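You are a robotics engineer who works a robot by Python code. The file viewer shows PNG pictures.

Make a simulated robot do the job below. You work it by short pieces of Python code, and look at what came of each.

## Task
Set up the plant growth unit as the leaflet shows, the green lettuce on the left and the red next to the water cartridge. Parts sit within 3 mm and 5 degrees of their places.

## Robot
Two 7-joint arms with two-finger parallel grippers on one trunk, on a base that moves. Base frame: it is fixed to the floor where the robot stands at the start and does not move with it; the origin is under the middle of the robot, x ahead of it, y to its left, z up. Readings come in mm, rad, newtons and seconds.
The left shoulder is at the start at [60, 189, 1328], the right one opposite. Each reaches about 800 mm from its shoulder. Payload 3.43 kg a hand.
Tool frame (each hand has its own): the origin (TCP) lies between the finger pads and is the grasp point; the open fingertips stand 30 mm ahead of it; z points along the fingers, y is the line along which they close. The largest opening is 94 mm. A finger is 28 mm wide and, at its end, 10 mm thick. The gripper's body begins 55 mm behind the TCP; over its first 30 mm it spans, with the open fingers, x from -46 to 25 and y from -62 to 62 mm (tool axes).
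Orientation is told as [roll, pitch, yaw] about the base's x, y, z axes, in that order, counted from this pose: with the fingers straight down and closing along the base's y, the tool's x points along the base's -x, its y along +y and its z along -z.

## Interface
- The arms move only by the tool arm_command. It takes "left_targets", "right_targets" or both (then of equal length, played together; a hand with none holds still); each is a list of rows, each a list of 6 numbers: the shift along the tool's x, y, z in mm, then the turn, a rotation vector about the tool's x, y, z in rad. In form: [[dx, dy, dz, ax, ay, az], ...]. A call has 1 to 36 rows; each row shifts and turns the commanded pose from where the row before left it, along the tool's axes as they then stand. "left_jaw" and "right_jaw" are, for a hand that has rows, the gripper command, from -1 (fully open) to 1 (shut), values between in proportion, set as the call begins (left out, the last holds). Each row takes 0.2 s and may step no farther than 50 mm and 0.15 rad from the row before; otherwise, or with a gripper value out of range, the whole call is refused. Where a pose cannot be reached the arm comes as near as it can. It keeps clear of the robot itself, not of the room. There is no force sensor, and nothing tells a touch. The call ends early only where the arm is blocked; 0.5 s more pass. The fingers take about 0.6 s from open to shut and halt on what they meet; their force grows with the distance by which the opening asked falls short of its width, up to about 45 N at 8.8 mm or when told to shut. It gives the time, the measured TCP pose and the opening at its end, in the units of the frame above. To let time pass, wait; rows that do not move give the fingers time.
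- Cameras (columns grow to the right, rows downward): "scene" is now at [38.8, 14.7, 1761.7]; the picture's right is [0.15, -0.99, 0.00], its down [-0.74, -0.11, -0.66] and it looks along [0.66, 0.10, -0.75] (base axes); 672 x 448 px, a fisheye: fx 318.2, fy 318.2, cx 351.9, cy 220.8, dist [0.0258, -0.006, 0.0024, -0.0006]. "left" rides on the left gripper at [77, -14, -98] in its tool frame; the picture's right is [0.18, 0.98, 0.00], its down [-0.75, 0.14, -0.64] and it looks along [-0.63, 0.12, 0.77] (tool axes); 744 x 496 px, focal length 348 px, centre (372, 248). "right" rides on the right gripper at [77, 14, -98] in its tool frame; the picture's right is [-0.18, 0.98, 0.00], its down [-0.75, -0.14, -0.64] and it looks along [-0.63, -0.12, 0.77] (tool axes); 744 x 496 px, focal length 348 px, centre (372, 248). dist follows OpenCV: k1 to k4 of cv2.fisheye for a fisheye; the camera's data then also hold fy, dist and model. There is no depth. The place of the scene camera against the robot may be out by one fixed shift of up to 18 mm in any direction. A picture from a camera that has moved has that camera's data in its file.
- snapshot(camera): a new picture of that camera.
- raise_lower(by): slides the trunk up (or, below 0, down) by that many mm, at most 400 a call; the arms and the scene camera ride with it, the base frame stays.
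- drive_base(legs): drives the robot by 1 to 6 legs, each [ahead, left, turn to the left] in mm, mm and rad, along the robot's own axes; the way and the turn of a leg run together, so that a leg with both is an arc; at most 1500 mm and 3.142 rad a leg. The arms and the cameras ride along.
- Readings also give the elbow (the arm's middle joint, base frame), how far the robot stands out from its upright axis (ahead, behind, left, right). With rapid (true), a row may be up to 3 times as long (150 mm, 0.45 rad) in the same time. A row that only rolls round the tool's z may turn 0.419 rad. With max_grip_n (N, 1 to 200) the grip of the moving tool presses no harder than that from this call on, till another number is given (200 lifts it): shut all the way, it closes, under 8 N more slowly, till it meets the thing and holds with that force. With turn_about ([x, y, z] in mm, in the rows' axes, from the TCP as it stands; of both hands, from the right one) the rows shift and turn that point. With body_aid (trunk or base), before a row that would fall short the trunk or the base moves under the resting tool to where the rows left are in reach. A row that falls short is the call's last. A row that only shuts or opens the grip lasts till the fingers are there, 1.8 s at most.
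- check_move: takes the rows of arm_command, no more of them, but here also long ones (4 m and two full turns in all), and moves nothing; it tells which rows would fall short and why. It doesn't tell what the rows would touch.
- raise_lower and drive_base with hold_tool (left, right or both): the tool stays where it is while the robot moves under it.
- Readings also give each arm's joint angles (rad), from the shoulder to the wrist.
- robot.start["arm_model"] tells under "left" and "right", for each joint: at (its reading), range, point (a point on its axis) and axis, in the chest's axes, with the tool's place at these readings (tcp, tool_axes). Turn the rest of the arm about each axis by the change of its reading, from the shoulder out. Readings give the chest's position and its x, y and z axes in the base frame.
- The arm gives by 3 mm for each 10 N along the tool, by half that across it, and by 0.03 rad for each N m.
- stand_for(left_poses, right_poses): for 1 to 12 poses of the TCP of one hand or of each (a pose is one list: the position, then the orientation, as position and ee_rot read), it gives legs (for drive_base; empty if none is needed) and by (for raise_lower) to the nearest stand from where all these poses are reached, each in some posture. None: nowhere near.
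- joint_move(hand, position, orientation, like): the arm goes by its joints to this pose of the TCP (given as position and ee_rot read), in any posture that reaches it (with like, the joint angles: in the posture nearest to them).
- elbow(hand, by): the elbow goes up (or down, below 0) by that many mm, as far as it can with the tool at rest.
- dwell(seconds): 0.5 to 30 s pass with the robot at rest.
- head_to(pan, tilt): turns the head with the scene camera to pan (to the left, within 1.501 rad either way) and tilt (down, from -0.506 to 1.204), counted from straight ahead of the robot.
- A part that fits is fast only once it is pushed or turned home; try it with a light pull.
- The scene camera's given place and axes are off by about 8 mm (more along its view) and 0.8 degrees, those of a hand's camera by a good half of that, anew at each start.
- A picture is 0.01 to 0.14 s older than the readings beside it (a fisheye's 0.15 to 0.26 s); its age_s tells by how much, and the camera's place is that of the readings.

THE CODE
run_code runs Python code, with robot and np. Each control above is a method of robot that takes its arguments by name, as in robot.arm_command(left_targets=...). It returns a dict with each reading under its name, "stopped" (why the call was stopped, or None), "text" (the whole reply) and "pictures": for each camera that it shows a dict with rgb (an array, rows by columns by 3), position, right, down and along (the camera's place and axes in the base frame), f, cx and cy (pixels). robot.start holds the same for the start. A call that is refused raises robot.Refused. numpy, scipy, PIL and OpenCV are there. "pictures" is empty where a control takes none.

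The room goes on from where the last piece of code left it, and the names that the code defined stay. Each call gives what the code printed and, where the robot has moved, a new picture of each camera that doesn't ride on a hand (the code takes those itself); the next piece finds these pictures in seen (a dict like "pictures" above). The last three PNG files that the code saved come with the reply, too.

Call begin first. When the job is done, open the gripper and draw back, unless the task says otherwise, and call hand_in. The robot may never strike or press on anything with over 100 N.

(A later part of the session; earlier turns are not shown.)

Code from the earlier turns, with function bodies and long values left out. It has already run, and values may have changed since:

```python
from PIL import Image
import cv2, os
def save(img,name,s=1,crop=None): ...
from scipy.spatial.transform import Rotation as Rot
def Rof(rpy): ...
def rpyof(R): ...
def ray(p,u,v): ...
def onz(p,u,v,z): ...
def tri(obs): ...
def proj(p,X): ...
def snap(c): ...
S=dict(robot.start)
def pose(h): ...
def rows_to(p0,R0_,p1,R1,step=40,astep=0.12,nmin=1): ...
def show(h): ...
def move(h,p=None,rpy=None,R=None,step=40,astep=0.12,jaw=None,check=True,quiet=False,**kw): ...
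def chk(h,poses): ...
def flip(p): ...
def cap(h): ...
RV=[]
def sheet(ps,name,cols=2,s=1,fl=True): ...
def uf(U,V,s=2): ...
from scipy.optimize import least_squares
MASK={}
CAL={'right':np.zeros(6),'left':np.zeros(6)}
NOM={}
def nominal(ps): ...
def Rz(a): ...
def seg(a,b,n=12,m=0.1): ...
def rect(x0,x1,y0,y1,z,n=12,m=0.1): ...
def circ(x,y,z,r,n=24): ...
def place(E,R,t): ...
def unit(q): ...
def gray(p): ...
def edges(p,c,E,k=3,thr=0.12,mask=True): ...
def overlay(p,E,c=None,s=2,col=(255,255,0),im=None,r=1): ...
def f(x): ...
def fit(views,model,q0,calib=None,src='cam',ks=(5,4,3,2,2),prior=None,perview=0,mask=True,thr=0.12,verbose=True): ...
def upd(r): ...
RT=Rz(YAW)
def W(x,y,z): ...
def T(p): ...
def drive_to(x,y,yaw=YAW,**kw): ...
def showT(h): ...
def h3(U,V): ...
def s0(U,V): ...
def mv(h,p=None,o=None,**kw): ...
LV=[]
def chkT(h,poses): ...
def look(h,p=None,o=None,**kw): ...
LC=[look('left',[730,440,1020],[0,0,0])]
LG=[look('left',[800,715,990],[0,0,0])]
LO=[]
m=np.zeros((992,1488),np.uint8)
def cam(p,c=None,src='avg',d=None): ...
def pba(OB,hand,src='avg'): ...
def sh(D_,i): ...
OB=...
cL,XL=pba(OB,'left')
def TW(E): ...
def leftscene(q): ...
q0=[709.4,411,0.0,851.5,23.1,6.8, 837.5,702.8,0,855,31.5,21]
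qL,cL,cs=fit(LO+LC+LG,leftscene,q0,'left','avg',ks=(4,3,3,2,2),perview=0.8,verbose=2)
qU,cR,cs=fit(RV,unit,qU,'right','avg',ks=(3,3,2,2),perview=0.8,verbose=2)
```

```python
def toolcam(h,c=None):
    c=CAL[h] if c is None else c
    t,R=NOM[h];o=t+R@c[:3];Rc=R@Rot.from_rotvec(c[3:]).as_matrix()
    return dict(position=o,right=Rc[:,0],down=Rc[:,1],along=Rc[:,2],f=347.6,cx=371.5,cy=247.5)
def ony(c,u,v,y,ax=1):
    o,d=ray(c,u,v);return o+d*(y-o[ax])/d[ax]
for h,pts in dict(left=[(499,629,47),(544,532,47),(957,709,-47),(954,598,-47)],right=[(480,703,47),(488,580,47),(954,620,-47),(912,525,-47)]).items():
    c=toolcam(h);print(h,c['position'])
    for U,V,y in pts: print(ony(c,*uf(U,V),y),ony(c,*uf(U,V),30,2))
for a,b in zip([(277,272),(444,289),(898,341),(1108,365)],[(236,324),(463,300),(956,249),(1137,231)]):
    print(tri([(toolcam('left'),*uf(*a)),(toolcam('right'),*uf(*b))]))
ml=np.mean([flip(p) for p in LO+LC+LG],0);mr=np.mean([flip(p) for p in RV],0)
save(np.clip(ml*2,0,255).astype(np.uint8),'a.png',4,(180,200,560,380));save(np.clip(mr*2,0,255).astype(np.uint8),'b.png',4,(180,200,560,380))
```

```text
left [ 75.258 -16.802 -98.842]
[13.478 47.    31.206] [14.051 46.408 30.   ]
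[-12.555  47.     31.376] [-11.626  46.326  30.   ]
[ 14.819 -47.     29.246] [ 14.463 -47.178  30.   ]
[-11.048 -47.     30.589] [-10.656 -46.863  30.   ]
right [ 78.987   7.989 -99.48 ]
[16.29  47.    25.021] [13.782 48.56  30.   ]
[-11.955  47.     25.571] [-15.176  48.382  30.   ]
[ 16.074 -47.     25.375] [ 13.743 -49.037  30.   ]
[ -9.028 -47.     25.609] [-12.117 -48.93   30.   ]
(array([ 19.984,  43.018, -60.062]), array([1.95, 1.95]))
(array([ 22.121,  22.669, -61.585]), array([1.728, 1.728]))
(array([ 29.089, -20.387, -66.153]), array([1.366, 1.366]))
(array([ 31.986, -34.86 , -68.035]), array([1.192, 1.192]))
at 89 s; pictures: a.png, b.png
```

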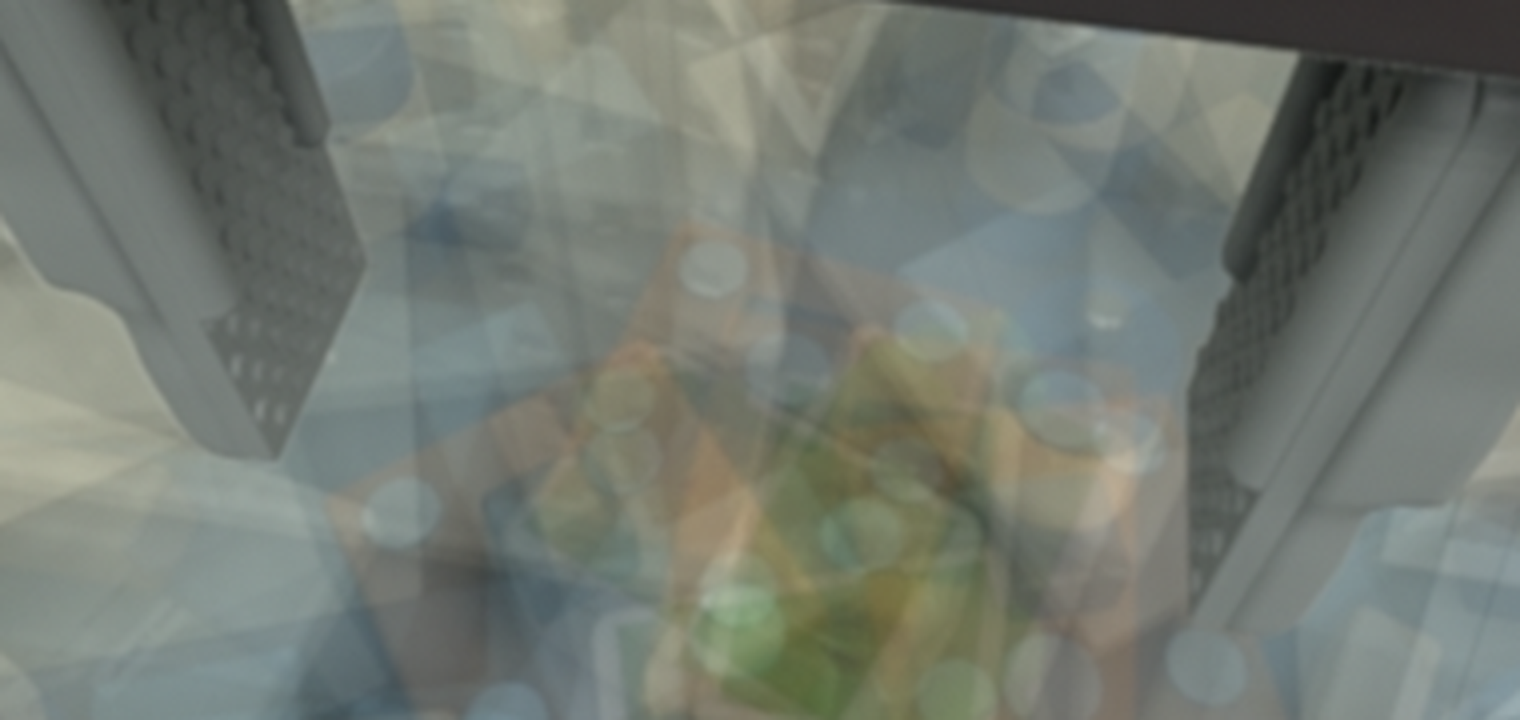

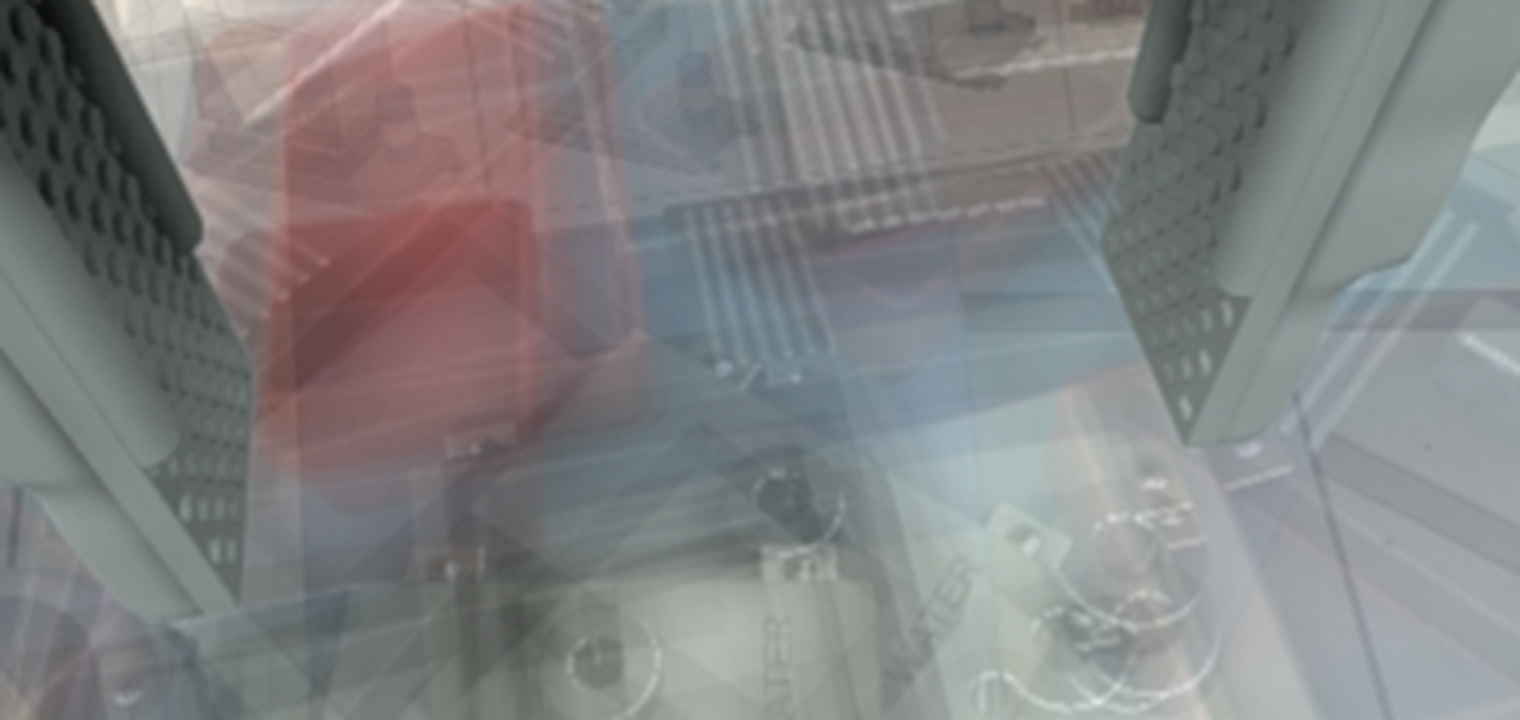

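```python
def c4(U,V): return 743-(180+(U+.5)/4-.5),495-(200+(V+.5)/4-.5)
TIP=dict(left=[c4(277,460),c4(367,262),c4(1192,618),c4(1188,392)],right=[c4(238,612),c4(255,360),c4(1188,444),c4(1101,245)])
SCR=dict(left=[uf(*a) for a in[(277,272),(444,289),(898,341),(1108,365)]],right=[uf(*a) for a in[(236,324),(463,300),(956,249),(1137,231)]])
def gripres(h,c,g):
    xs,zs,y1,y2,w1,w2,zt=g;k=toolcam(h,c)
    return np.r_[(proj(k,[[w1,47,zt],[-w2,47,zt],[w1,-47,zt],[-w2,-47,zt]])-TIP[h]).ravel(),(proj(k,[[xs,y1,zs],[xs,y2,zs],[xs,-y2,zs],[xs,-y1,zs]])-SCR[h]).ravel()]
def f(x):
    pr=np.array([4,4,4,.008,.008,.008])
    return np.r_[gripres('left',x[:6],x[12:])/0.6,gripres('right',x[6:12],x[12:])/0.6,x[:6]/pr,x[6:12]/pr,(x[16]-x[17])/1,(x[18]-30)/0.3]
o=least_squares(f,np.r_[CAL['left'],CAL['right'],25,-62,40,21,13,13,30]);x=o.x
print(x[:6]*[1,1,1,1e3,1e3,1e3],x[6:12]*[1,1,1,1e3,1e3,1e3],x[12:]);print(o.fun[:32]*.6)
print(np.sqrt(np.diag(np.linalg.inv(o.jac.T@o.jac)))[:12]*([1,1,1,1e3,1e3,1e3]*2))
print(toolcam('left',x[:6])['position'],toolcam('right',x[6:12])['position'])
GR=x[12:].copy();CG={'left':x[:6].copy(),'right':x[6:12].copy()}
```

```text
[-3.44   1.683  0.48  -0.309  2.12   0.495] [-6.888  0.529  4.037 -1.296  6.482 -3.669] [ 23.524 -61.743  38.776  21.285  13.429  13.308  29.988]
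[ 0.458 -0.404 -0.419  0.217  0.351 -0.788 -0.22   1.049 -0.13   0.392  0.019 -0.486 -0.083 -0.04   0.061  0.161  0.007  1.756  0.285 -1.999  0.157
 -0.595  0.078  0.716  0.029  0.041 -0.106 -0.177 -0.053 -0.124 -0.117  0.266]
[0.599 0.862 0.498 5.233 3.693 1.602 0.319 0.856 0.488 5.262 2.253 1.588]
[ 74.442 -17.232 -99.591] [ 75.77    7.264 -95.072]
at 89 s; pictures: none, as the robot has not moved
```

```python
def fit(views,model,q0,calib=None,src='avg',ks=(5,4,3,2,2),prior=None,perview=0,mask=True,thr=0.12,verbose=True,extra=None):
    q0=np.array(q0,float);nq=len(q0);nv=len(views)
    x=np.r_[q0,CAL[calib] if calib else np.zeros(6),np.zeros(6*nv if perview else 0)]
    def cams(x): return [p['cam'] if 'cam' in p else cam(p,x[nq:nq+6] if (calib and p['hand']==calib) else None,src,x[nq+6+6*i:nq+12+6*i] if perview else None) for i,p in enumerate(views)]
    for k in ks:
        E=model(x[:nq]);M=[edges(p,c,E,k,thr,p.get('mask',mask)) for p,c in zip(views,cams(x))]
        def res(x):
            E=model(x[:nq]);return [((proj(c,E[i,:3])-uv)*n).sum(1) if len(i) else np.zeros(0) for c,(i,uv,n) in zip(cams(x),M)]
        def f(x):
            r=np.concatenate(res(x));r=np.sign(r)*np.sqrt(np.log1p((r/0.4)**2))*0.6
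            pr=[(x[:nq]-q0)/(np.array(prior) if prior is not None else 20),x[nq:nq+3]/4,x[nq+3:nq+6]/0.008]
            if calib: pr.append(gripres(calib,x[nq:nq+6],GR)/0.7)
            if perview: pr.append((x[nq+6:].reshape(-1,6)/np.array([.5,.5,.5,.001,.001,.001])/perview).ravel())
            return np.concatenate([r]+pr)
        o=least_squares(f,x,x_scale='jac',max_nfev=30);x=o.x
    rr=res(x)
    sd=np.sqrt(np.diag(np.linalg.pinv(o.jac.T@o.jac)))
    if verbose:
        print('n',[len(r) for r in rr],'med',np.array([np.median(abs(r)) if len(r) else 0 for r in rr]))
        print('q',x[:nq]);print('sd',sd[:nq])
        if calib: print('cal',x[nq:nq+3],x[nq+3:nq+6]*1000,'sd',sd[nq:nq+3],sd[nq+3:nq+6]*1000);print('grip',gripres(calib,x[nq:nq+6],GR))
        if perview and verbose>1: print(x[nq+6:].reshape(-1,6)*[1,1,1,1e3,1e3,1e3])
    return x[:nq],x[nq:nq+6],cams(x)
qU,cR,cs=fit(RV,unit,qU,'right',ks=(3,3,3,2,2),perview=0.8,verbose=2);CAL['right']=cR.copy()
print(T([qU[0],qU[1],0]))
qL,cL,cs=fit(LO+LC+LG,leftscene,qL,'left',ks=(3,3,2,2),perview=0.8,verbose=2);CAL['left']=cL.copy()
```

```text
n [187, 166, 155, 122, 138, 94, 182, 182, 180] med [0.214 0.212 0.146 0.233 0.214 0.229 0.227 0.18  0.18 ]
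q [ 472.4   -322.673   -0.202  859.699   44.926   72.622   36.425   25.621   38.431  838.65    55.163 -132.833   80.       0.417 -110.355  851.133
   11.976]
sd [ 0.274  0.24   0.002  0.688  0.132  0.212  0.104  0.08   0.114  0.874  0.277  0.406 20.     0.151  0.326  0.779  0.058]
cal [-6.973  0.627  3.922] [ 0.827  7.427 -2.731] sd [0.16  0.1   0.102] [0.929 1.514 1.509]
grip [-0.443  2.302 -0.067 -1.552  0.073  0.058 -0.029  1.324 -0.261 -0.273 -0.082 -0.345  0.299  0.061  0.233  0.594]
[[-0.068 -0.155 -0.811 -0.341  0.418  0.001]
 [-0.387 -0.005  1.029 -0.247 -0.205  0.619]
 [-0.005 -0.678  0.161 -0.279 -0.084 -0.43 ]
 [-0.326 -0.477 -0.198 -0.316  0.357 -0.1  ]
 [ 0.218  0.443  0.071  0.015 -0.269  0.614]
 [ 0.404  0.695 -0.433  0.878 -0.361  0.17 ]
 [ 0.273  0.058  0.329  0.333 -0.58  -0.3  ]
 [-0.307 -0.427  0.13  -0.075  0.238 -0.541]
 [ 0.199  0.547 -0.279  0.632 -0.119  0.113]]
[ 529.503 -216.579    0.   ]
n [104, 64, 64, 84, 54, 93, 53, 53, 54, 52] med [0.116 0.067 0.098 0.066 0.079 0.091 0.147 0.089 0.096 0.078]
q [709.387 411.313   0.009 854.219  22.794   7.06  838.058 702.665  -0.011 856.769  31.735  20.789]
sd [0.242 0.251 0.002 0.726 0.068 0.033 0.273 0.25  0.002 0.489 0.085 0.061]
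cal [-3.335  1.796  0.415] [1.464 1.171 2.335] sd [0.118 0.119 0.118] [1.153 1.023 0.927]
grip [ 0.356 -0.254 -0.368  0.411  0.351 -0.129 -0.121  1.646 -0.074  0.029 -0.026 -0.749 -0.145  0.003  0.119  0.359]
[[ 0.107 -0.06   0.37   0.103 -0.555  0.076]
 [-0.143 -0.268  0.301 -0.459  0.117 -0.028]
 [ 0.513  0.191 -0.135  0.217 -0.516  0.095]
 [-0.052 -0.326 -0.032 -0.378  0.11  -0.268]
 [ 0.287  0.034 -0.042  0.029 -0.306 -0.01 ]
 [-0.435  0.446 -0.248  0.475  0.578 -0.006]
 [-0.383 -0.065  0.117 -0.089  0.242 -0.073]
 [-0.075  0.045  0.006  0.053  0.06  -0.063]
 [-0.022 -0.288 -0.167 -0.314  0.064 -0.061]
 [ 0.204  0.293 -0.172  0.246 -0.02   0.054]]
at 89 s; pictures: none, as the robot has not moved
```

```python
def triT(*obs):
    x,e=tri([(cam(p),*uf(U,V,s)) for p,U,V,s in obs]);return T(x),e
print('tab',triT((LG[0],716,487,2),(LG[1],957-744,336,1),(LG[3],806,453,2)))
print('lidFL',triT((LG[0],893,903,2),(LG[1],1213-744,339,1),(LC[0],290,621,2)))
print('plant',triT((LG[0],796,650,2),(LG[3],812,640,2),(LC[0],238,455,2)))
def box(hx,hy,z0,z1,n=12):
    E=rect(-hx,hx,-hy,hy,z0,n)+rect(-hx,hx,-hy,hy,z1,n)+[seg((sx*hx,sy*hy,z0),(sx*hx,sy*hy,z1),n//2) for sx in(-1,1) for sy in(-1,1)]
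    return np.vstack(E)
E=TW(place(box(35,24,820,856),Rz(-0.011),[838.06,702.67,0]))
def crop_over(p,E,half=70,s=5,c=None,r=1,ctr=None):
    c=cam(p) if c is None else c
    im=overlay(p,E,c,s,r=r);u,v=proj(c,E[:,:3].mean(0) if ctr is None else ctr)[0];U,V=int((743-u)*s),int((495-v)*s);h=half*s
    im=cv2.copyMakeBorder(im,h,h,h,h,cv2.BORDER_CONSTANT);U=np.clip(U,0,743*s);V=np.clip(V,0,495*s);return im[V:V+2*h,U:U+2*h]
def grid(ims,name,cols=2,gain=1.0):
    ims=list(ims)
    while len(ims)%cols: ims.append(np.zeros_like(ims[0]))
    a=np.vstack([np.hstack(ims[i:i+cols]) for i in range(0,len(ims),cols)])
    Image.fromarray(np.clip(a*float(gain),0,255).astype(np.uint8)).save(name)
grid([crop_over(p,E,85,4) for p in LG],'a.png',gain=1.4)
```

```text
tab (array([951.782, 755.834, 818.11 ]), array([0.989, 1.005, 1.569]))
lidFL (array([776.349, 659.345, 835.302]), array([2.326, 2.348, 1.902]))
plant (array([838.595, 703.627, 874.96 ]), array([0.245, 0.507, 0.406]))
at 89 s; pictures: a.png
```

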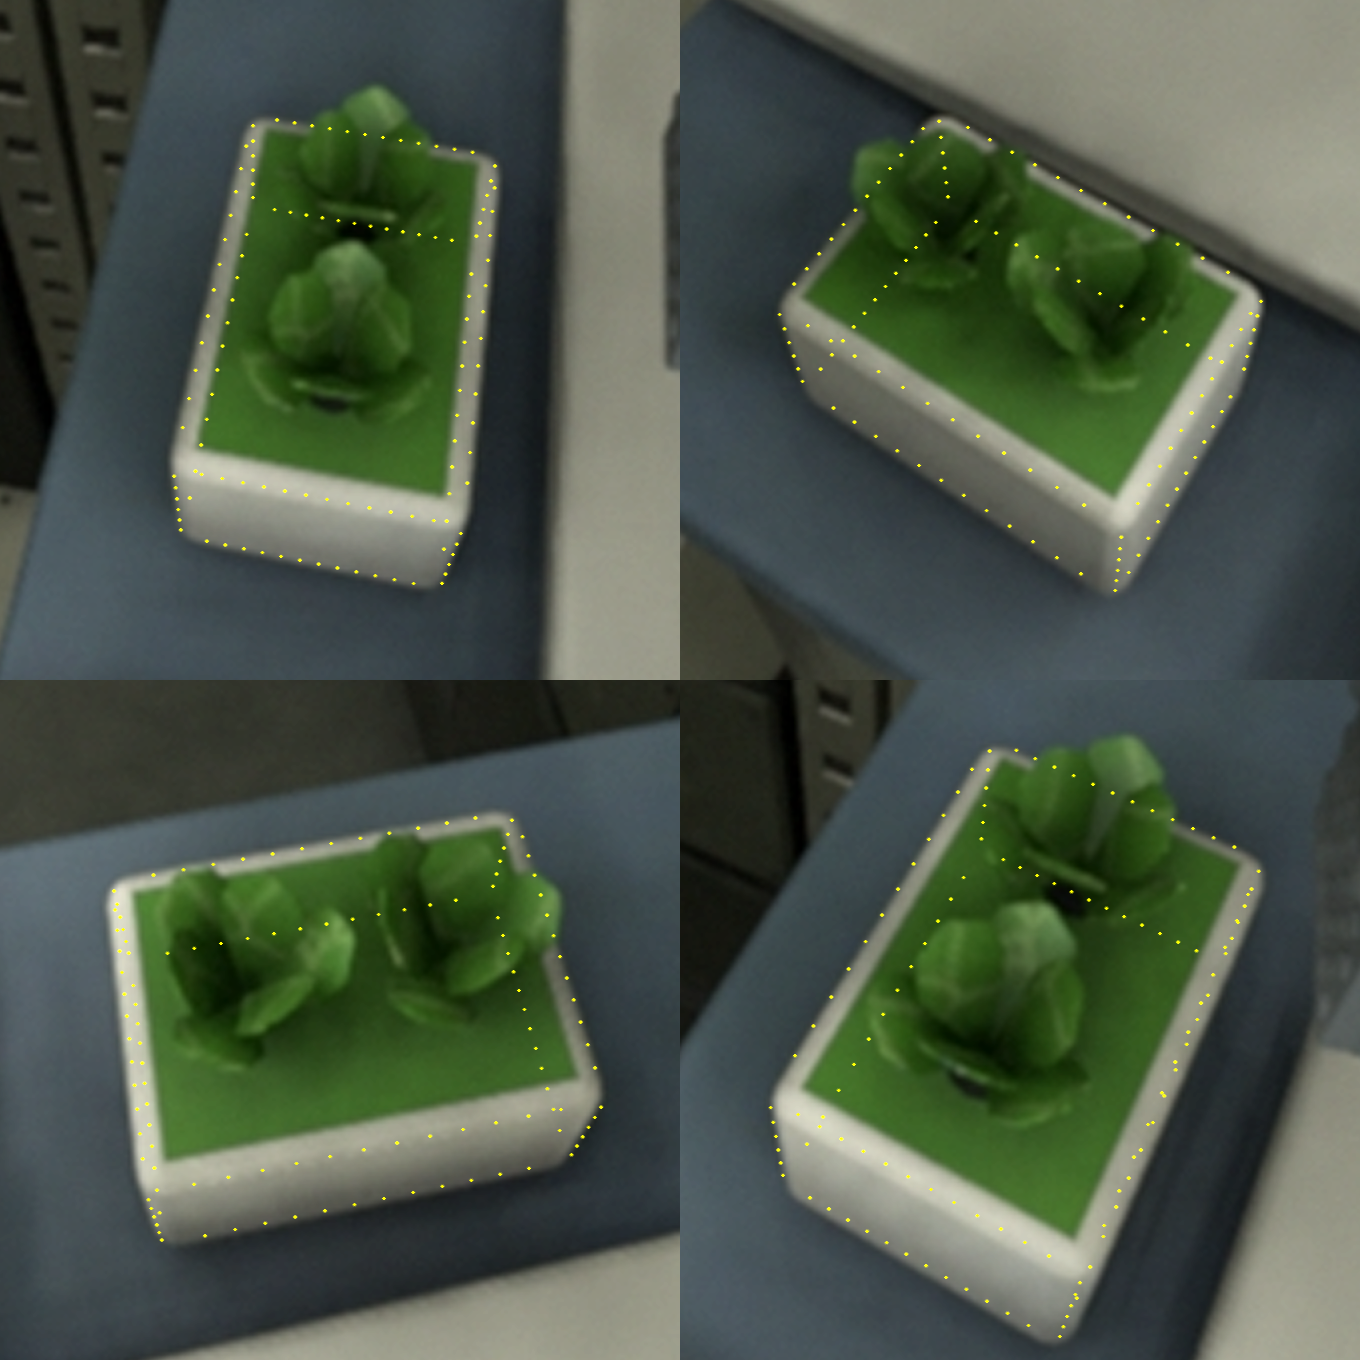

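```python
def J(w): return float(np.clip(1-2*w/94,-1,1))
mv('left',[760,600,1020],[0,0,0])
mv('left',[838,702.7,990],[0,0,-0.011],jaw=J(68))
p=look('left',[838,702.7,925],[0,0,-0.011],step=25)
def gtop(q,z=None):
    x,y,yaw,z,a,b=q
    return TW(place(np.vstack(rect(-a,a,-b,b,z,14,0.06)),Rz(yaw),[x,y,0]))
def intool(p,Xw):
    # world point -> true tool frame at the time of the picture
    c=cam(p);k=toolcam(p['hand']);Rc=np.stack([c['right'],c['down'],c['along']],1);Rk=np.stack([k['right'],k['down'],k['along']],1)
    return k['position']+Rk@Rc.T@(Xw-c['position'])
q,_,cs=fit([p],gtop,[838.06,702.67,-0.011,856.8,31.75,20.8],ks=(5,3,2),prior=[10,10,.1,5,.02,.02],mask=False)
print(intool(p,W(q[0],q[1],q[3])))
Image.fromarray(overlay(p,gtop(q))).save('a.png')
```

```text
left T [ 760.57   599.692 1020.2  ] [-0.004  0.001 -0.001] w 94.1 J [-0.031, 0.892, 0.281, 1.566, 0.012, 0.401, 0.01]
left T [836.506 705.441 991.6  ] [ 0.     0.003 -0.009] w 68.0 J [0.176, 1.225, 0.122, 1.122, 0.002, 0.674, -0.201]
left T [838.824 700.824 925.9  ] [ 0.001  0.003 -0.009] w 68.0 J [0.168, 1.429, 0.106, 0.951, 0.0, 0.654, -0.188]
n [52] med [0.061]
q [838.781 703.298  -0.012 856.361  31.75   20.799]
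sd [0.142 0.079 0.003 0.38  0.02  0.02 ]
[ 0.319  2.419 68.897]
at 95 s; pictures: scene, a.png
```

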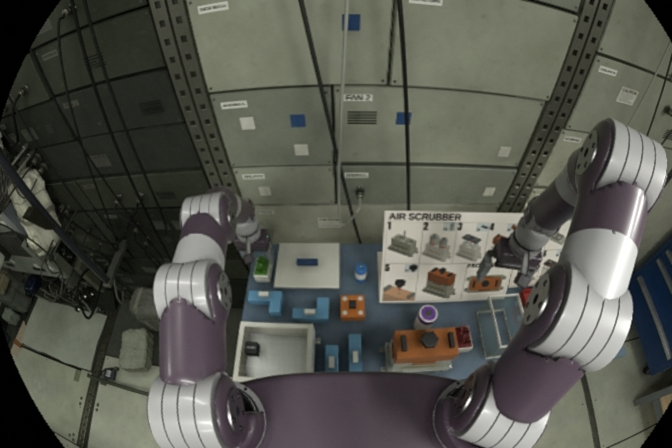

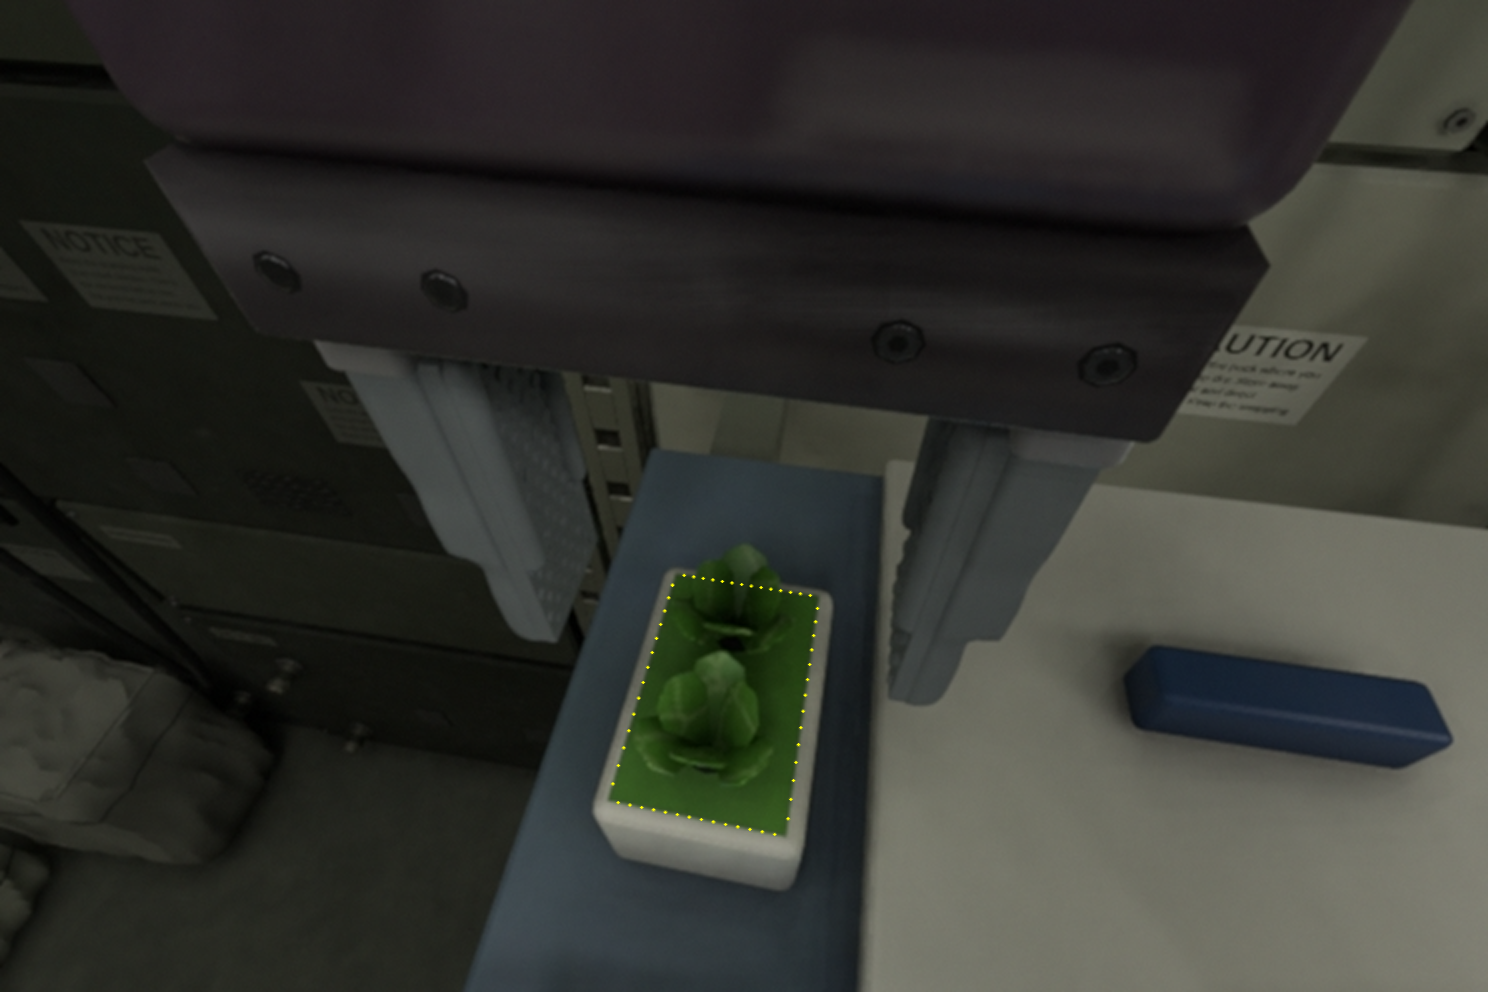

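```python
def rel(h,d=(0,0,0),rv=(0,0,0),step=15,astep=0.1,jaw=None,quiet=False,pad=0,**kw):
    rows=rows_to(np.zeros(3),np.eye(3),np.array(d,float),Rot.from_rotvec(rv).as_matrix(),step,astep)+[[0]*6]*pad
    a={h+'_targets':rows}
    if jaw is not None:a[h+'_jaw']=jaw
    r=upd(robot.arm_command(**a,**kw))
    if not quiet: showT(h)
    return r
rel('left',(0.3,2.4,20));rel('left',(0,0,31.5),step=10)
p=look('left')
q,_,cs=fit([p],gtop,[838.4,703,-0.011,856.5,31.75,20.8],ks=(5,3,2),prior=[10,10,.1,5,.02,.02],mask=False)
print(intool(p,W(q[0],q[1],q[3])))
Image.fromarray(overlay(p,gtop(q))).save('a.png')
```

```text
left T [837.693 701.809 904.3  ] [ 0.001  0.003 -0.009] w 68.0 J [0.171, 1.506, 0.093, 0.885, 0.0, 0.66, -0.192]
left T [838.852 703.08  871.8  ] [ 0.001  0.003 -0.009] w 68.0 J [0.173, 1.649, 0.052, 0.75, 0.0, 0.689, -0.195]
n [51] med [0.098]
q [838.977 703.029  -0.012 857.406  31.751  20.799]
sd [0.119 0.06  0.003 0.232 0.02  0.019]
[ 0.183 -0.775 14.356]
at 97 s; pictures: scene, a.png
```

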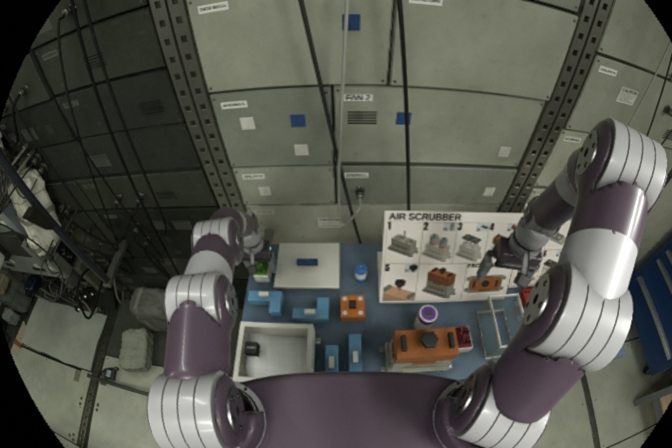

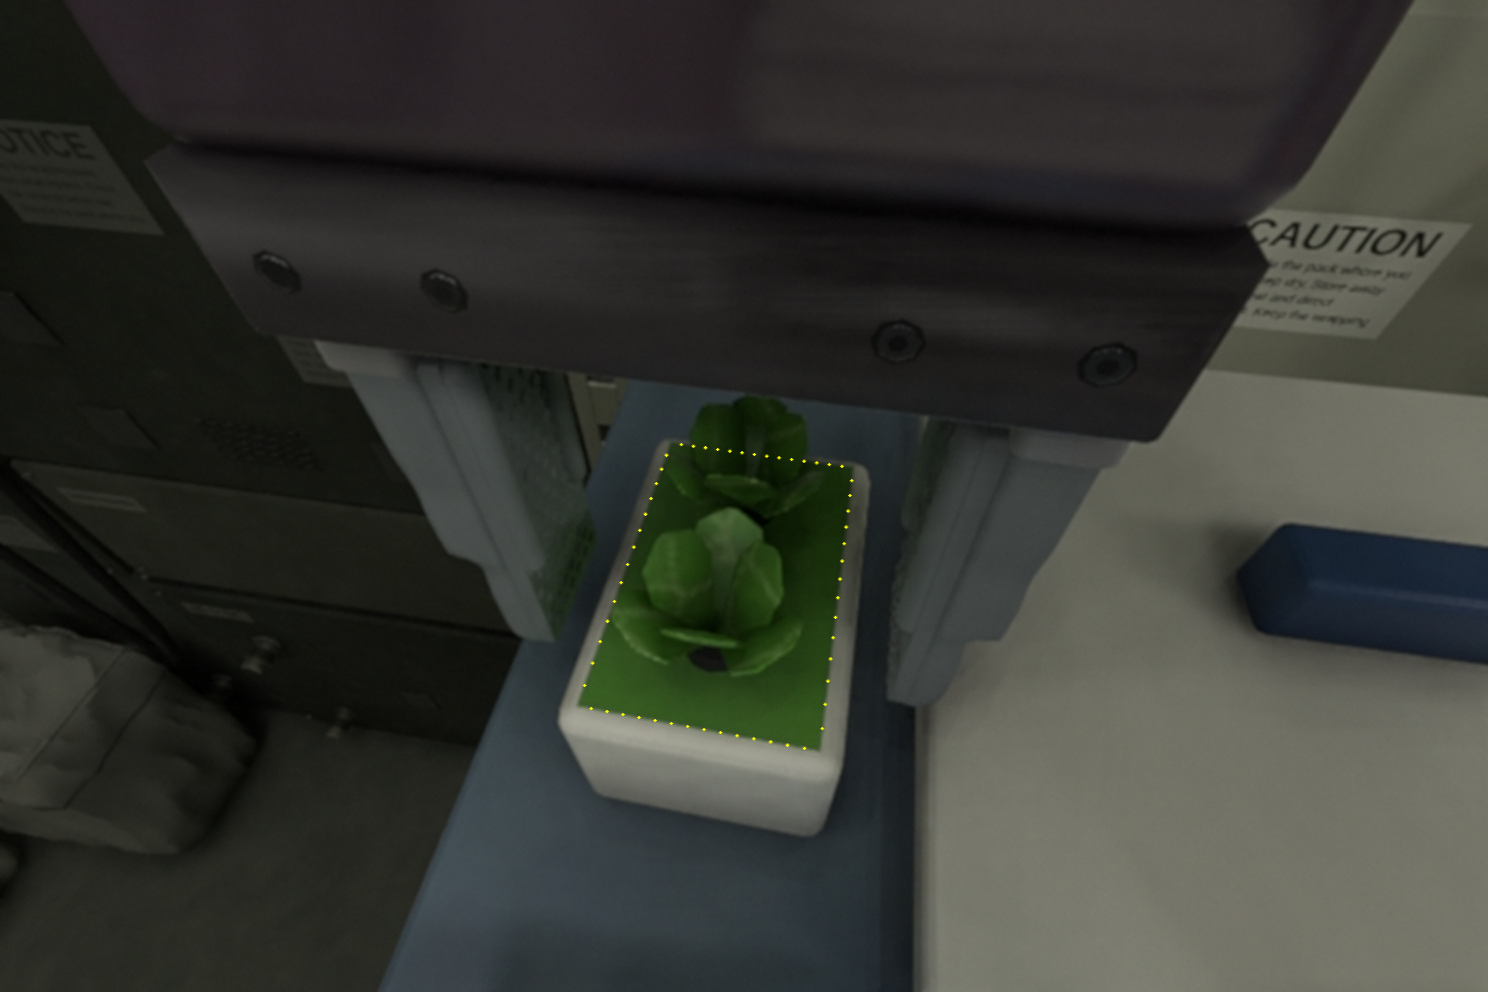

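```python
rel('left',(0,-0.5,-2.5))
rel('left',jaw=1,max_grip_n=20,pad=4)
pg=look('left');Zg=pg['tcp'][2]
rel('left',(0,0,-15),step=5);rel('left',(0,0,-90),step=20)
p=look('left')
def held(p,model,q0,**kw):
    v=dict(p);v['cam']=toolcam(p['hand']);q,_,_=fit([v],model,q0,mask=False,**kw);return q
def gtool(q):
    x,y,z,rx,ry,rz=q
    return place(np.vstack(rect(-31.75,31.75,-20.8,20.8,0,16,0.05)),Rot.from_rotvec([rx,ry,rz]).as_matrix(),[x,y,z])
for k in (pg,p): qg=held(k,gtool,[0,0,17,0,0,0],ks=(5,3,2),prior=[10,10,10,.05,.05,.05])
Image.fromarray(overlay(p,gtool(qg),toolcam('left'))).save('a.png')
```

```text
left T [839.46 704.54 873.1 ] [ 0.001  0.002 -0.009] w 68.0 J [0.173, 1.641, 0.054, 0.757, 0.0, 0.688, -0.194]
left T [838.72  702.745 874.   ] [ 0.002  0.001 -0.009] w 49.6 J [0.173, 1.632, 0.059, 0.766, -0.003, 0.681, -0.192]
left T [840.152 702.745 888.2  ] [ 0.002  0.003 -0.009] w 49.6 J [0.169, 1.571, 0.08, 0.82, -0.002, 0.67, -0.188]
left T [837.938 704.009 981.1  ] [ 0.003 -0.003 -0.009] w 29.7 J [0.173, 1.243, 0.147, 1.084, -0.003, 0.663, -0.19]
n [62] med [0.102]
q [ 1.546  0.336 17.631  0.001  0.001  0.002]
sd [0.163 0.066 0.299 0.01  0.006 0.003]
n [16] med [0.807]
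q [ 0.78  -0.331 14.967 -0.01   0.008  0.005]
sd [0.506 0.204 1.097 0.044 0.014 0.007]
at 104 s; pictures: scene, a.png
```

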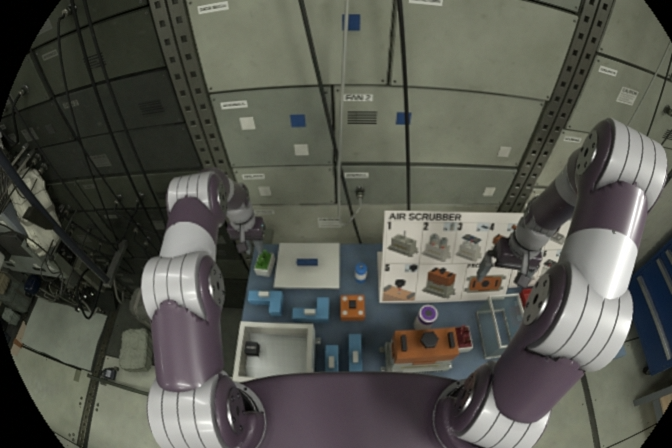

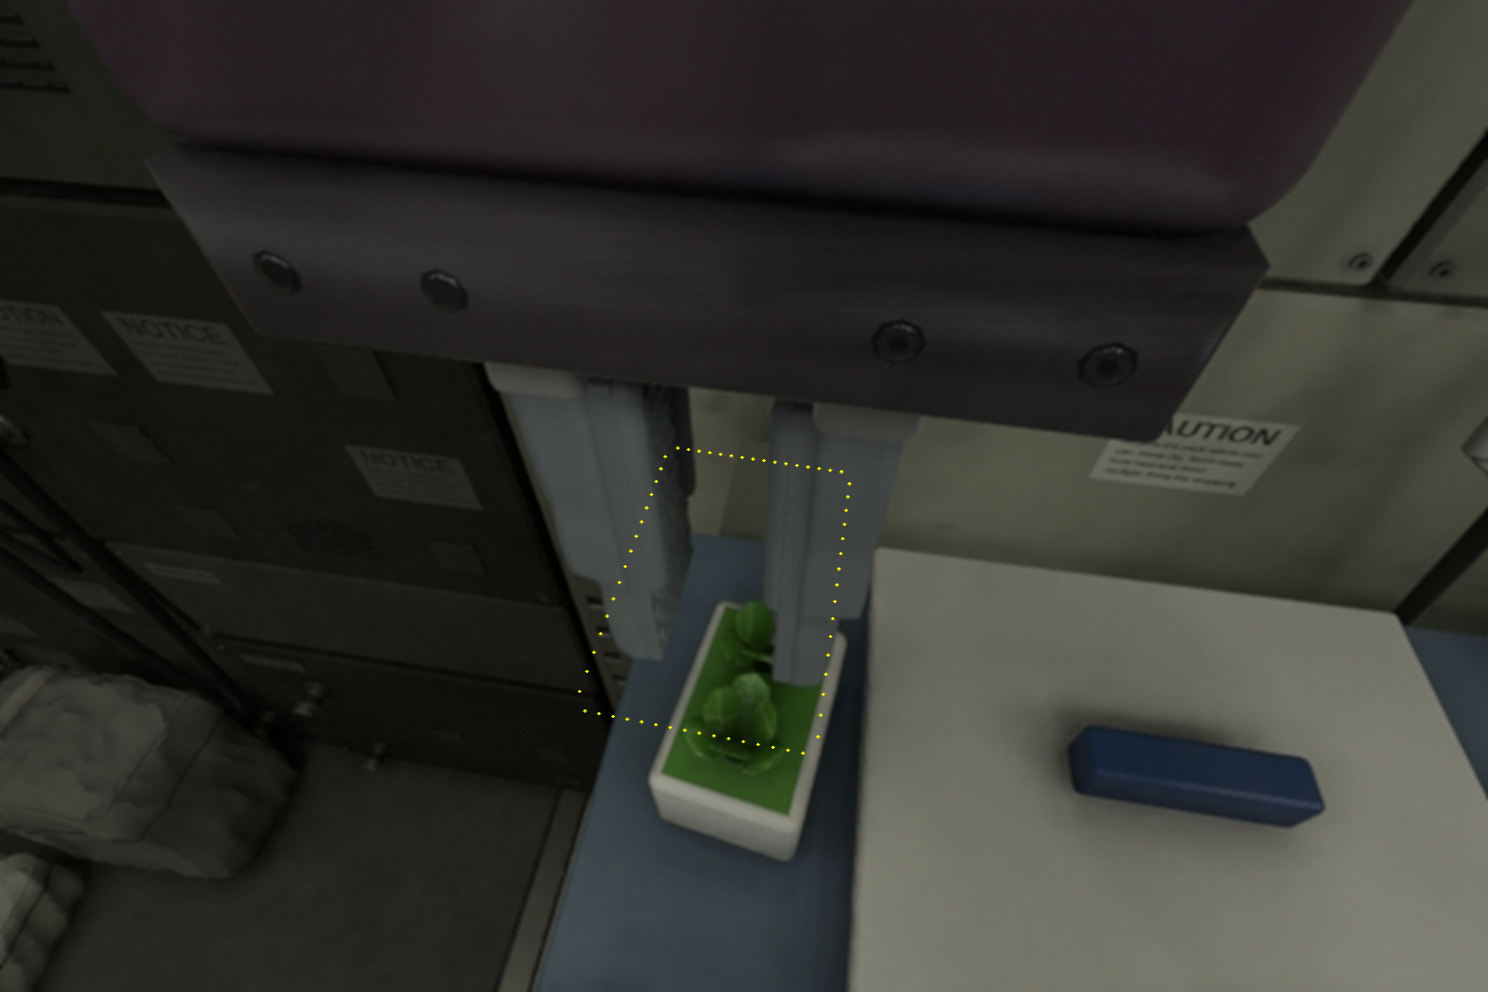

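```python
print(S['text'])
pslip=p
save(np.clip(flip(pg)*1.4,0,255).astype(np.uint8),'a.png',4,(190,170,540,440))
print(T(onz(cam(p),*uf(663,777),856.8)),T(onz(cam(p),*uf(789,814),856.8)),T(onz(cam(p),*uf(726,607),856.8)))
```

```text
t: 103.8
left_position: [966.8, 512.4, 982.6]
left_ee_rot: [0.003, -0.002, -0.22]
left_gripper_width: 21.6
left_joint angles: [0.171, 1.241, 0.147, 1.084, -0.005, 0.667, -0.188]
left_elbow: [769.3, 516.7, 1374.0]
right_position: [651.9, -74.7, 1129.8]
right_ee_rot: [-0.002, 0.002, -0.399]
right_gripper_width: 94.0
right_joint angles: [0.508, 0.483, 0.26, 1.963, -0.002, 0.435, -0.304]
right_elbow: [540.2, 20.8, 1562.7]
trunk travel left (down, up): [-900.0, 90.0]
robot x, y, heading: [357.7, 352.7, -0.2]
stands out: [611.0, 262.0, 324.0, 424.0]
chest position: [363.2, 352.6, 1332.8]
chest axes: [[0.9803, -0.1974, -0.0022], [0.1974, 0.9803, 0.0002], [0.0021, -0.0007, 1.0]]
head pan, tilt: [-0.002, 0.901]
[830.746 725.515 856.8  ] [826.673 684.857 856.8  ] [894.811 717.638 856.8  ]
at 104 s; pictures: a.png
```

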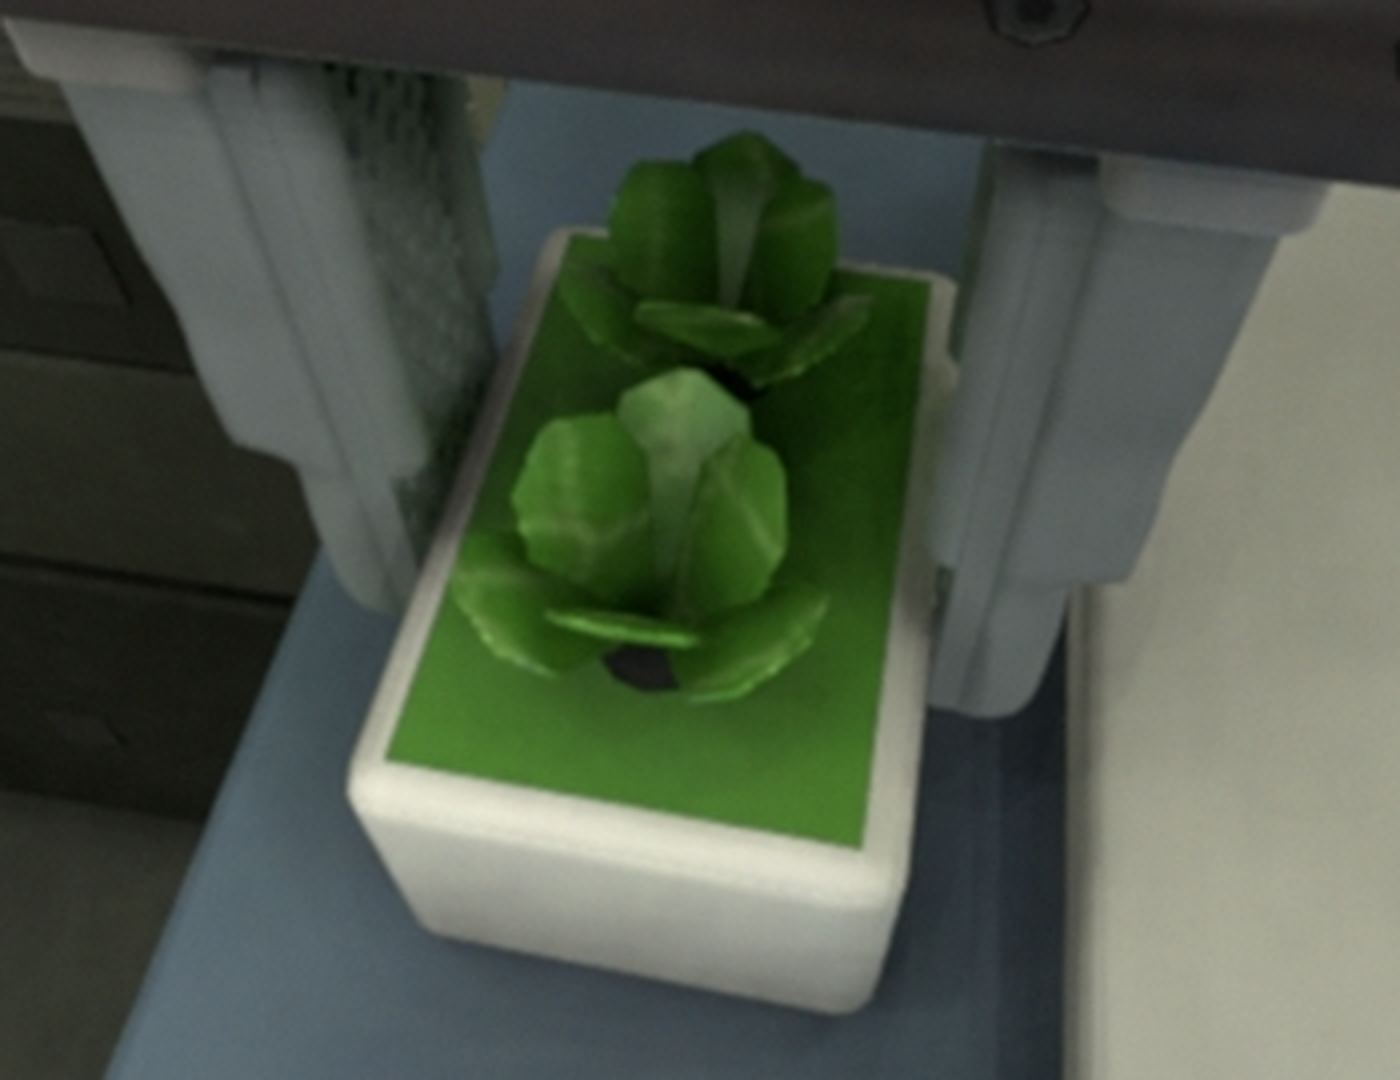

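```python
rel('left',jaw=J(70),max_grip_n=200,pad=3)
G2=[look('left')]
G2.append(look('left',[850,702,940],[0,0,-0.11]))
q,_,cs=fit(G2,gtop,[860.8,701.3,-0.11,856.8,31.75,20.8],ks=(6,4,3,2),prior=[10,10,.1,5,.3,.3],mask=False,perview=0.8)
qG=q.copy()
E=TW(place(box(36,25,819,856),Rz(q[2]),[q[0],q[1],0]))
grid([crop_over(p,np.vstack([E,gtop(q)]),100,4,c) for p,c in zip(G2,cs)],'a.png',gain=1.4)
chkT('left',[([q[0],q[1],930],[0,0,q[2]]),([q[0],q[1],862],[0,0,q[2]])])
```

```text
left T [838.189 702.836 982.   ] [ 0.005 -0.003 -0.009] w 70.0 J [0.173, 1.237, 0.15, 1.089, -0.005, 0.658, -0.188]
left T [849.524 702.912 936.7  ] [-0.003  0.006 -0.115] w 70.0 J [0.168, 1.44, 0.096, 0.892, 0.003, 0.717, -0.297]
n [52, 52] med [0.05  0.094]
q [860.464 701.411  -0.134 856.964  31.758  20.739]
sd [0.72  0.325 0.003 1.461 0.229 0.156]
every row is in reach
at 108 s; pictures: scene, a.png
```

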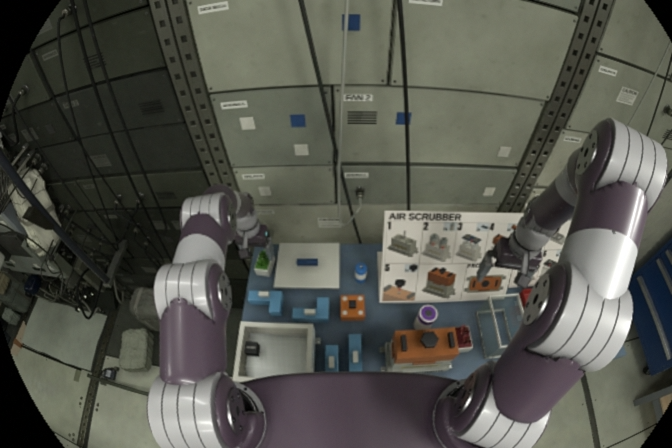

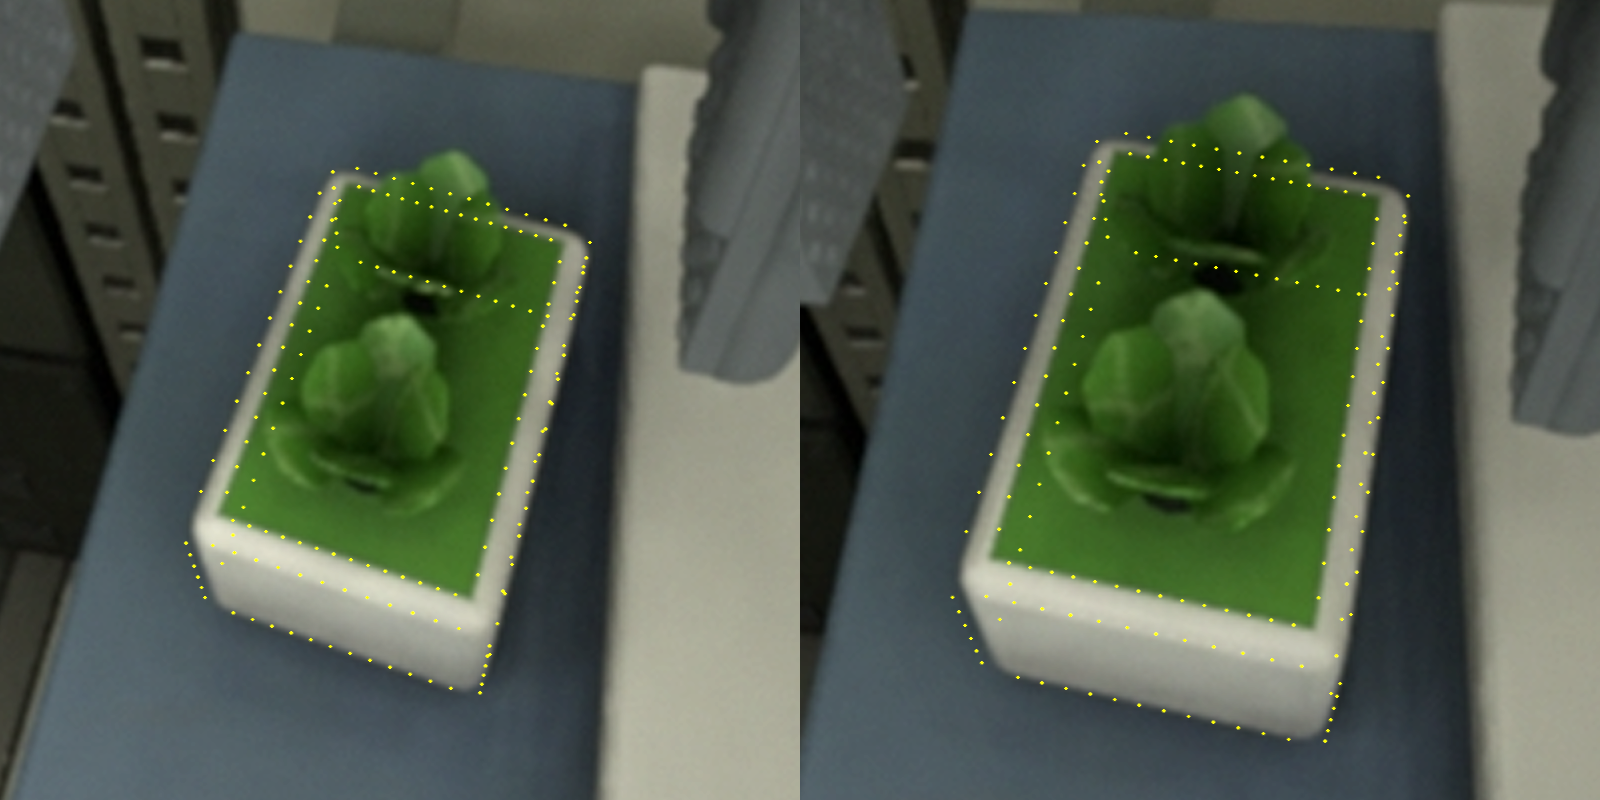

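```python
print(triT((LG[0],908,499,2),(G2[0],874,548,2) if False else (pslip,875,549,2),(LG[1],1035-744,251,1)))
print(triT((LC[0],779,421,2),(LG[0],1385,561,2),(pslip,1397,613,2),(LO[1],848-744,268,1)))
print(triT((LC[0],724,692,2),(LO[1],1017-744,329,1),(LO[3],1109-744,749-496,1),(LO[0],375,284,1)))
save(np.clip(flip(LG[1])*1.4,0,255).astype(np.uint8),'a.png',5,(270,180,540,400))
```

```text
(array([945.757, 662.554, 835.083]), array([0.644, 1.036, 1.679]))
(array([950.306, 453.392, 833.779]), array([0.714, 0.525, 1.363, 1.428]))
(array([780.258, 452.601, 831.5  ]), array([1.003, 1.215, 0.476, 0.318]))
at 108 s; pictures: a.png
```

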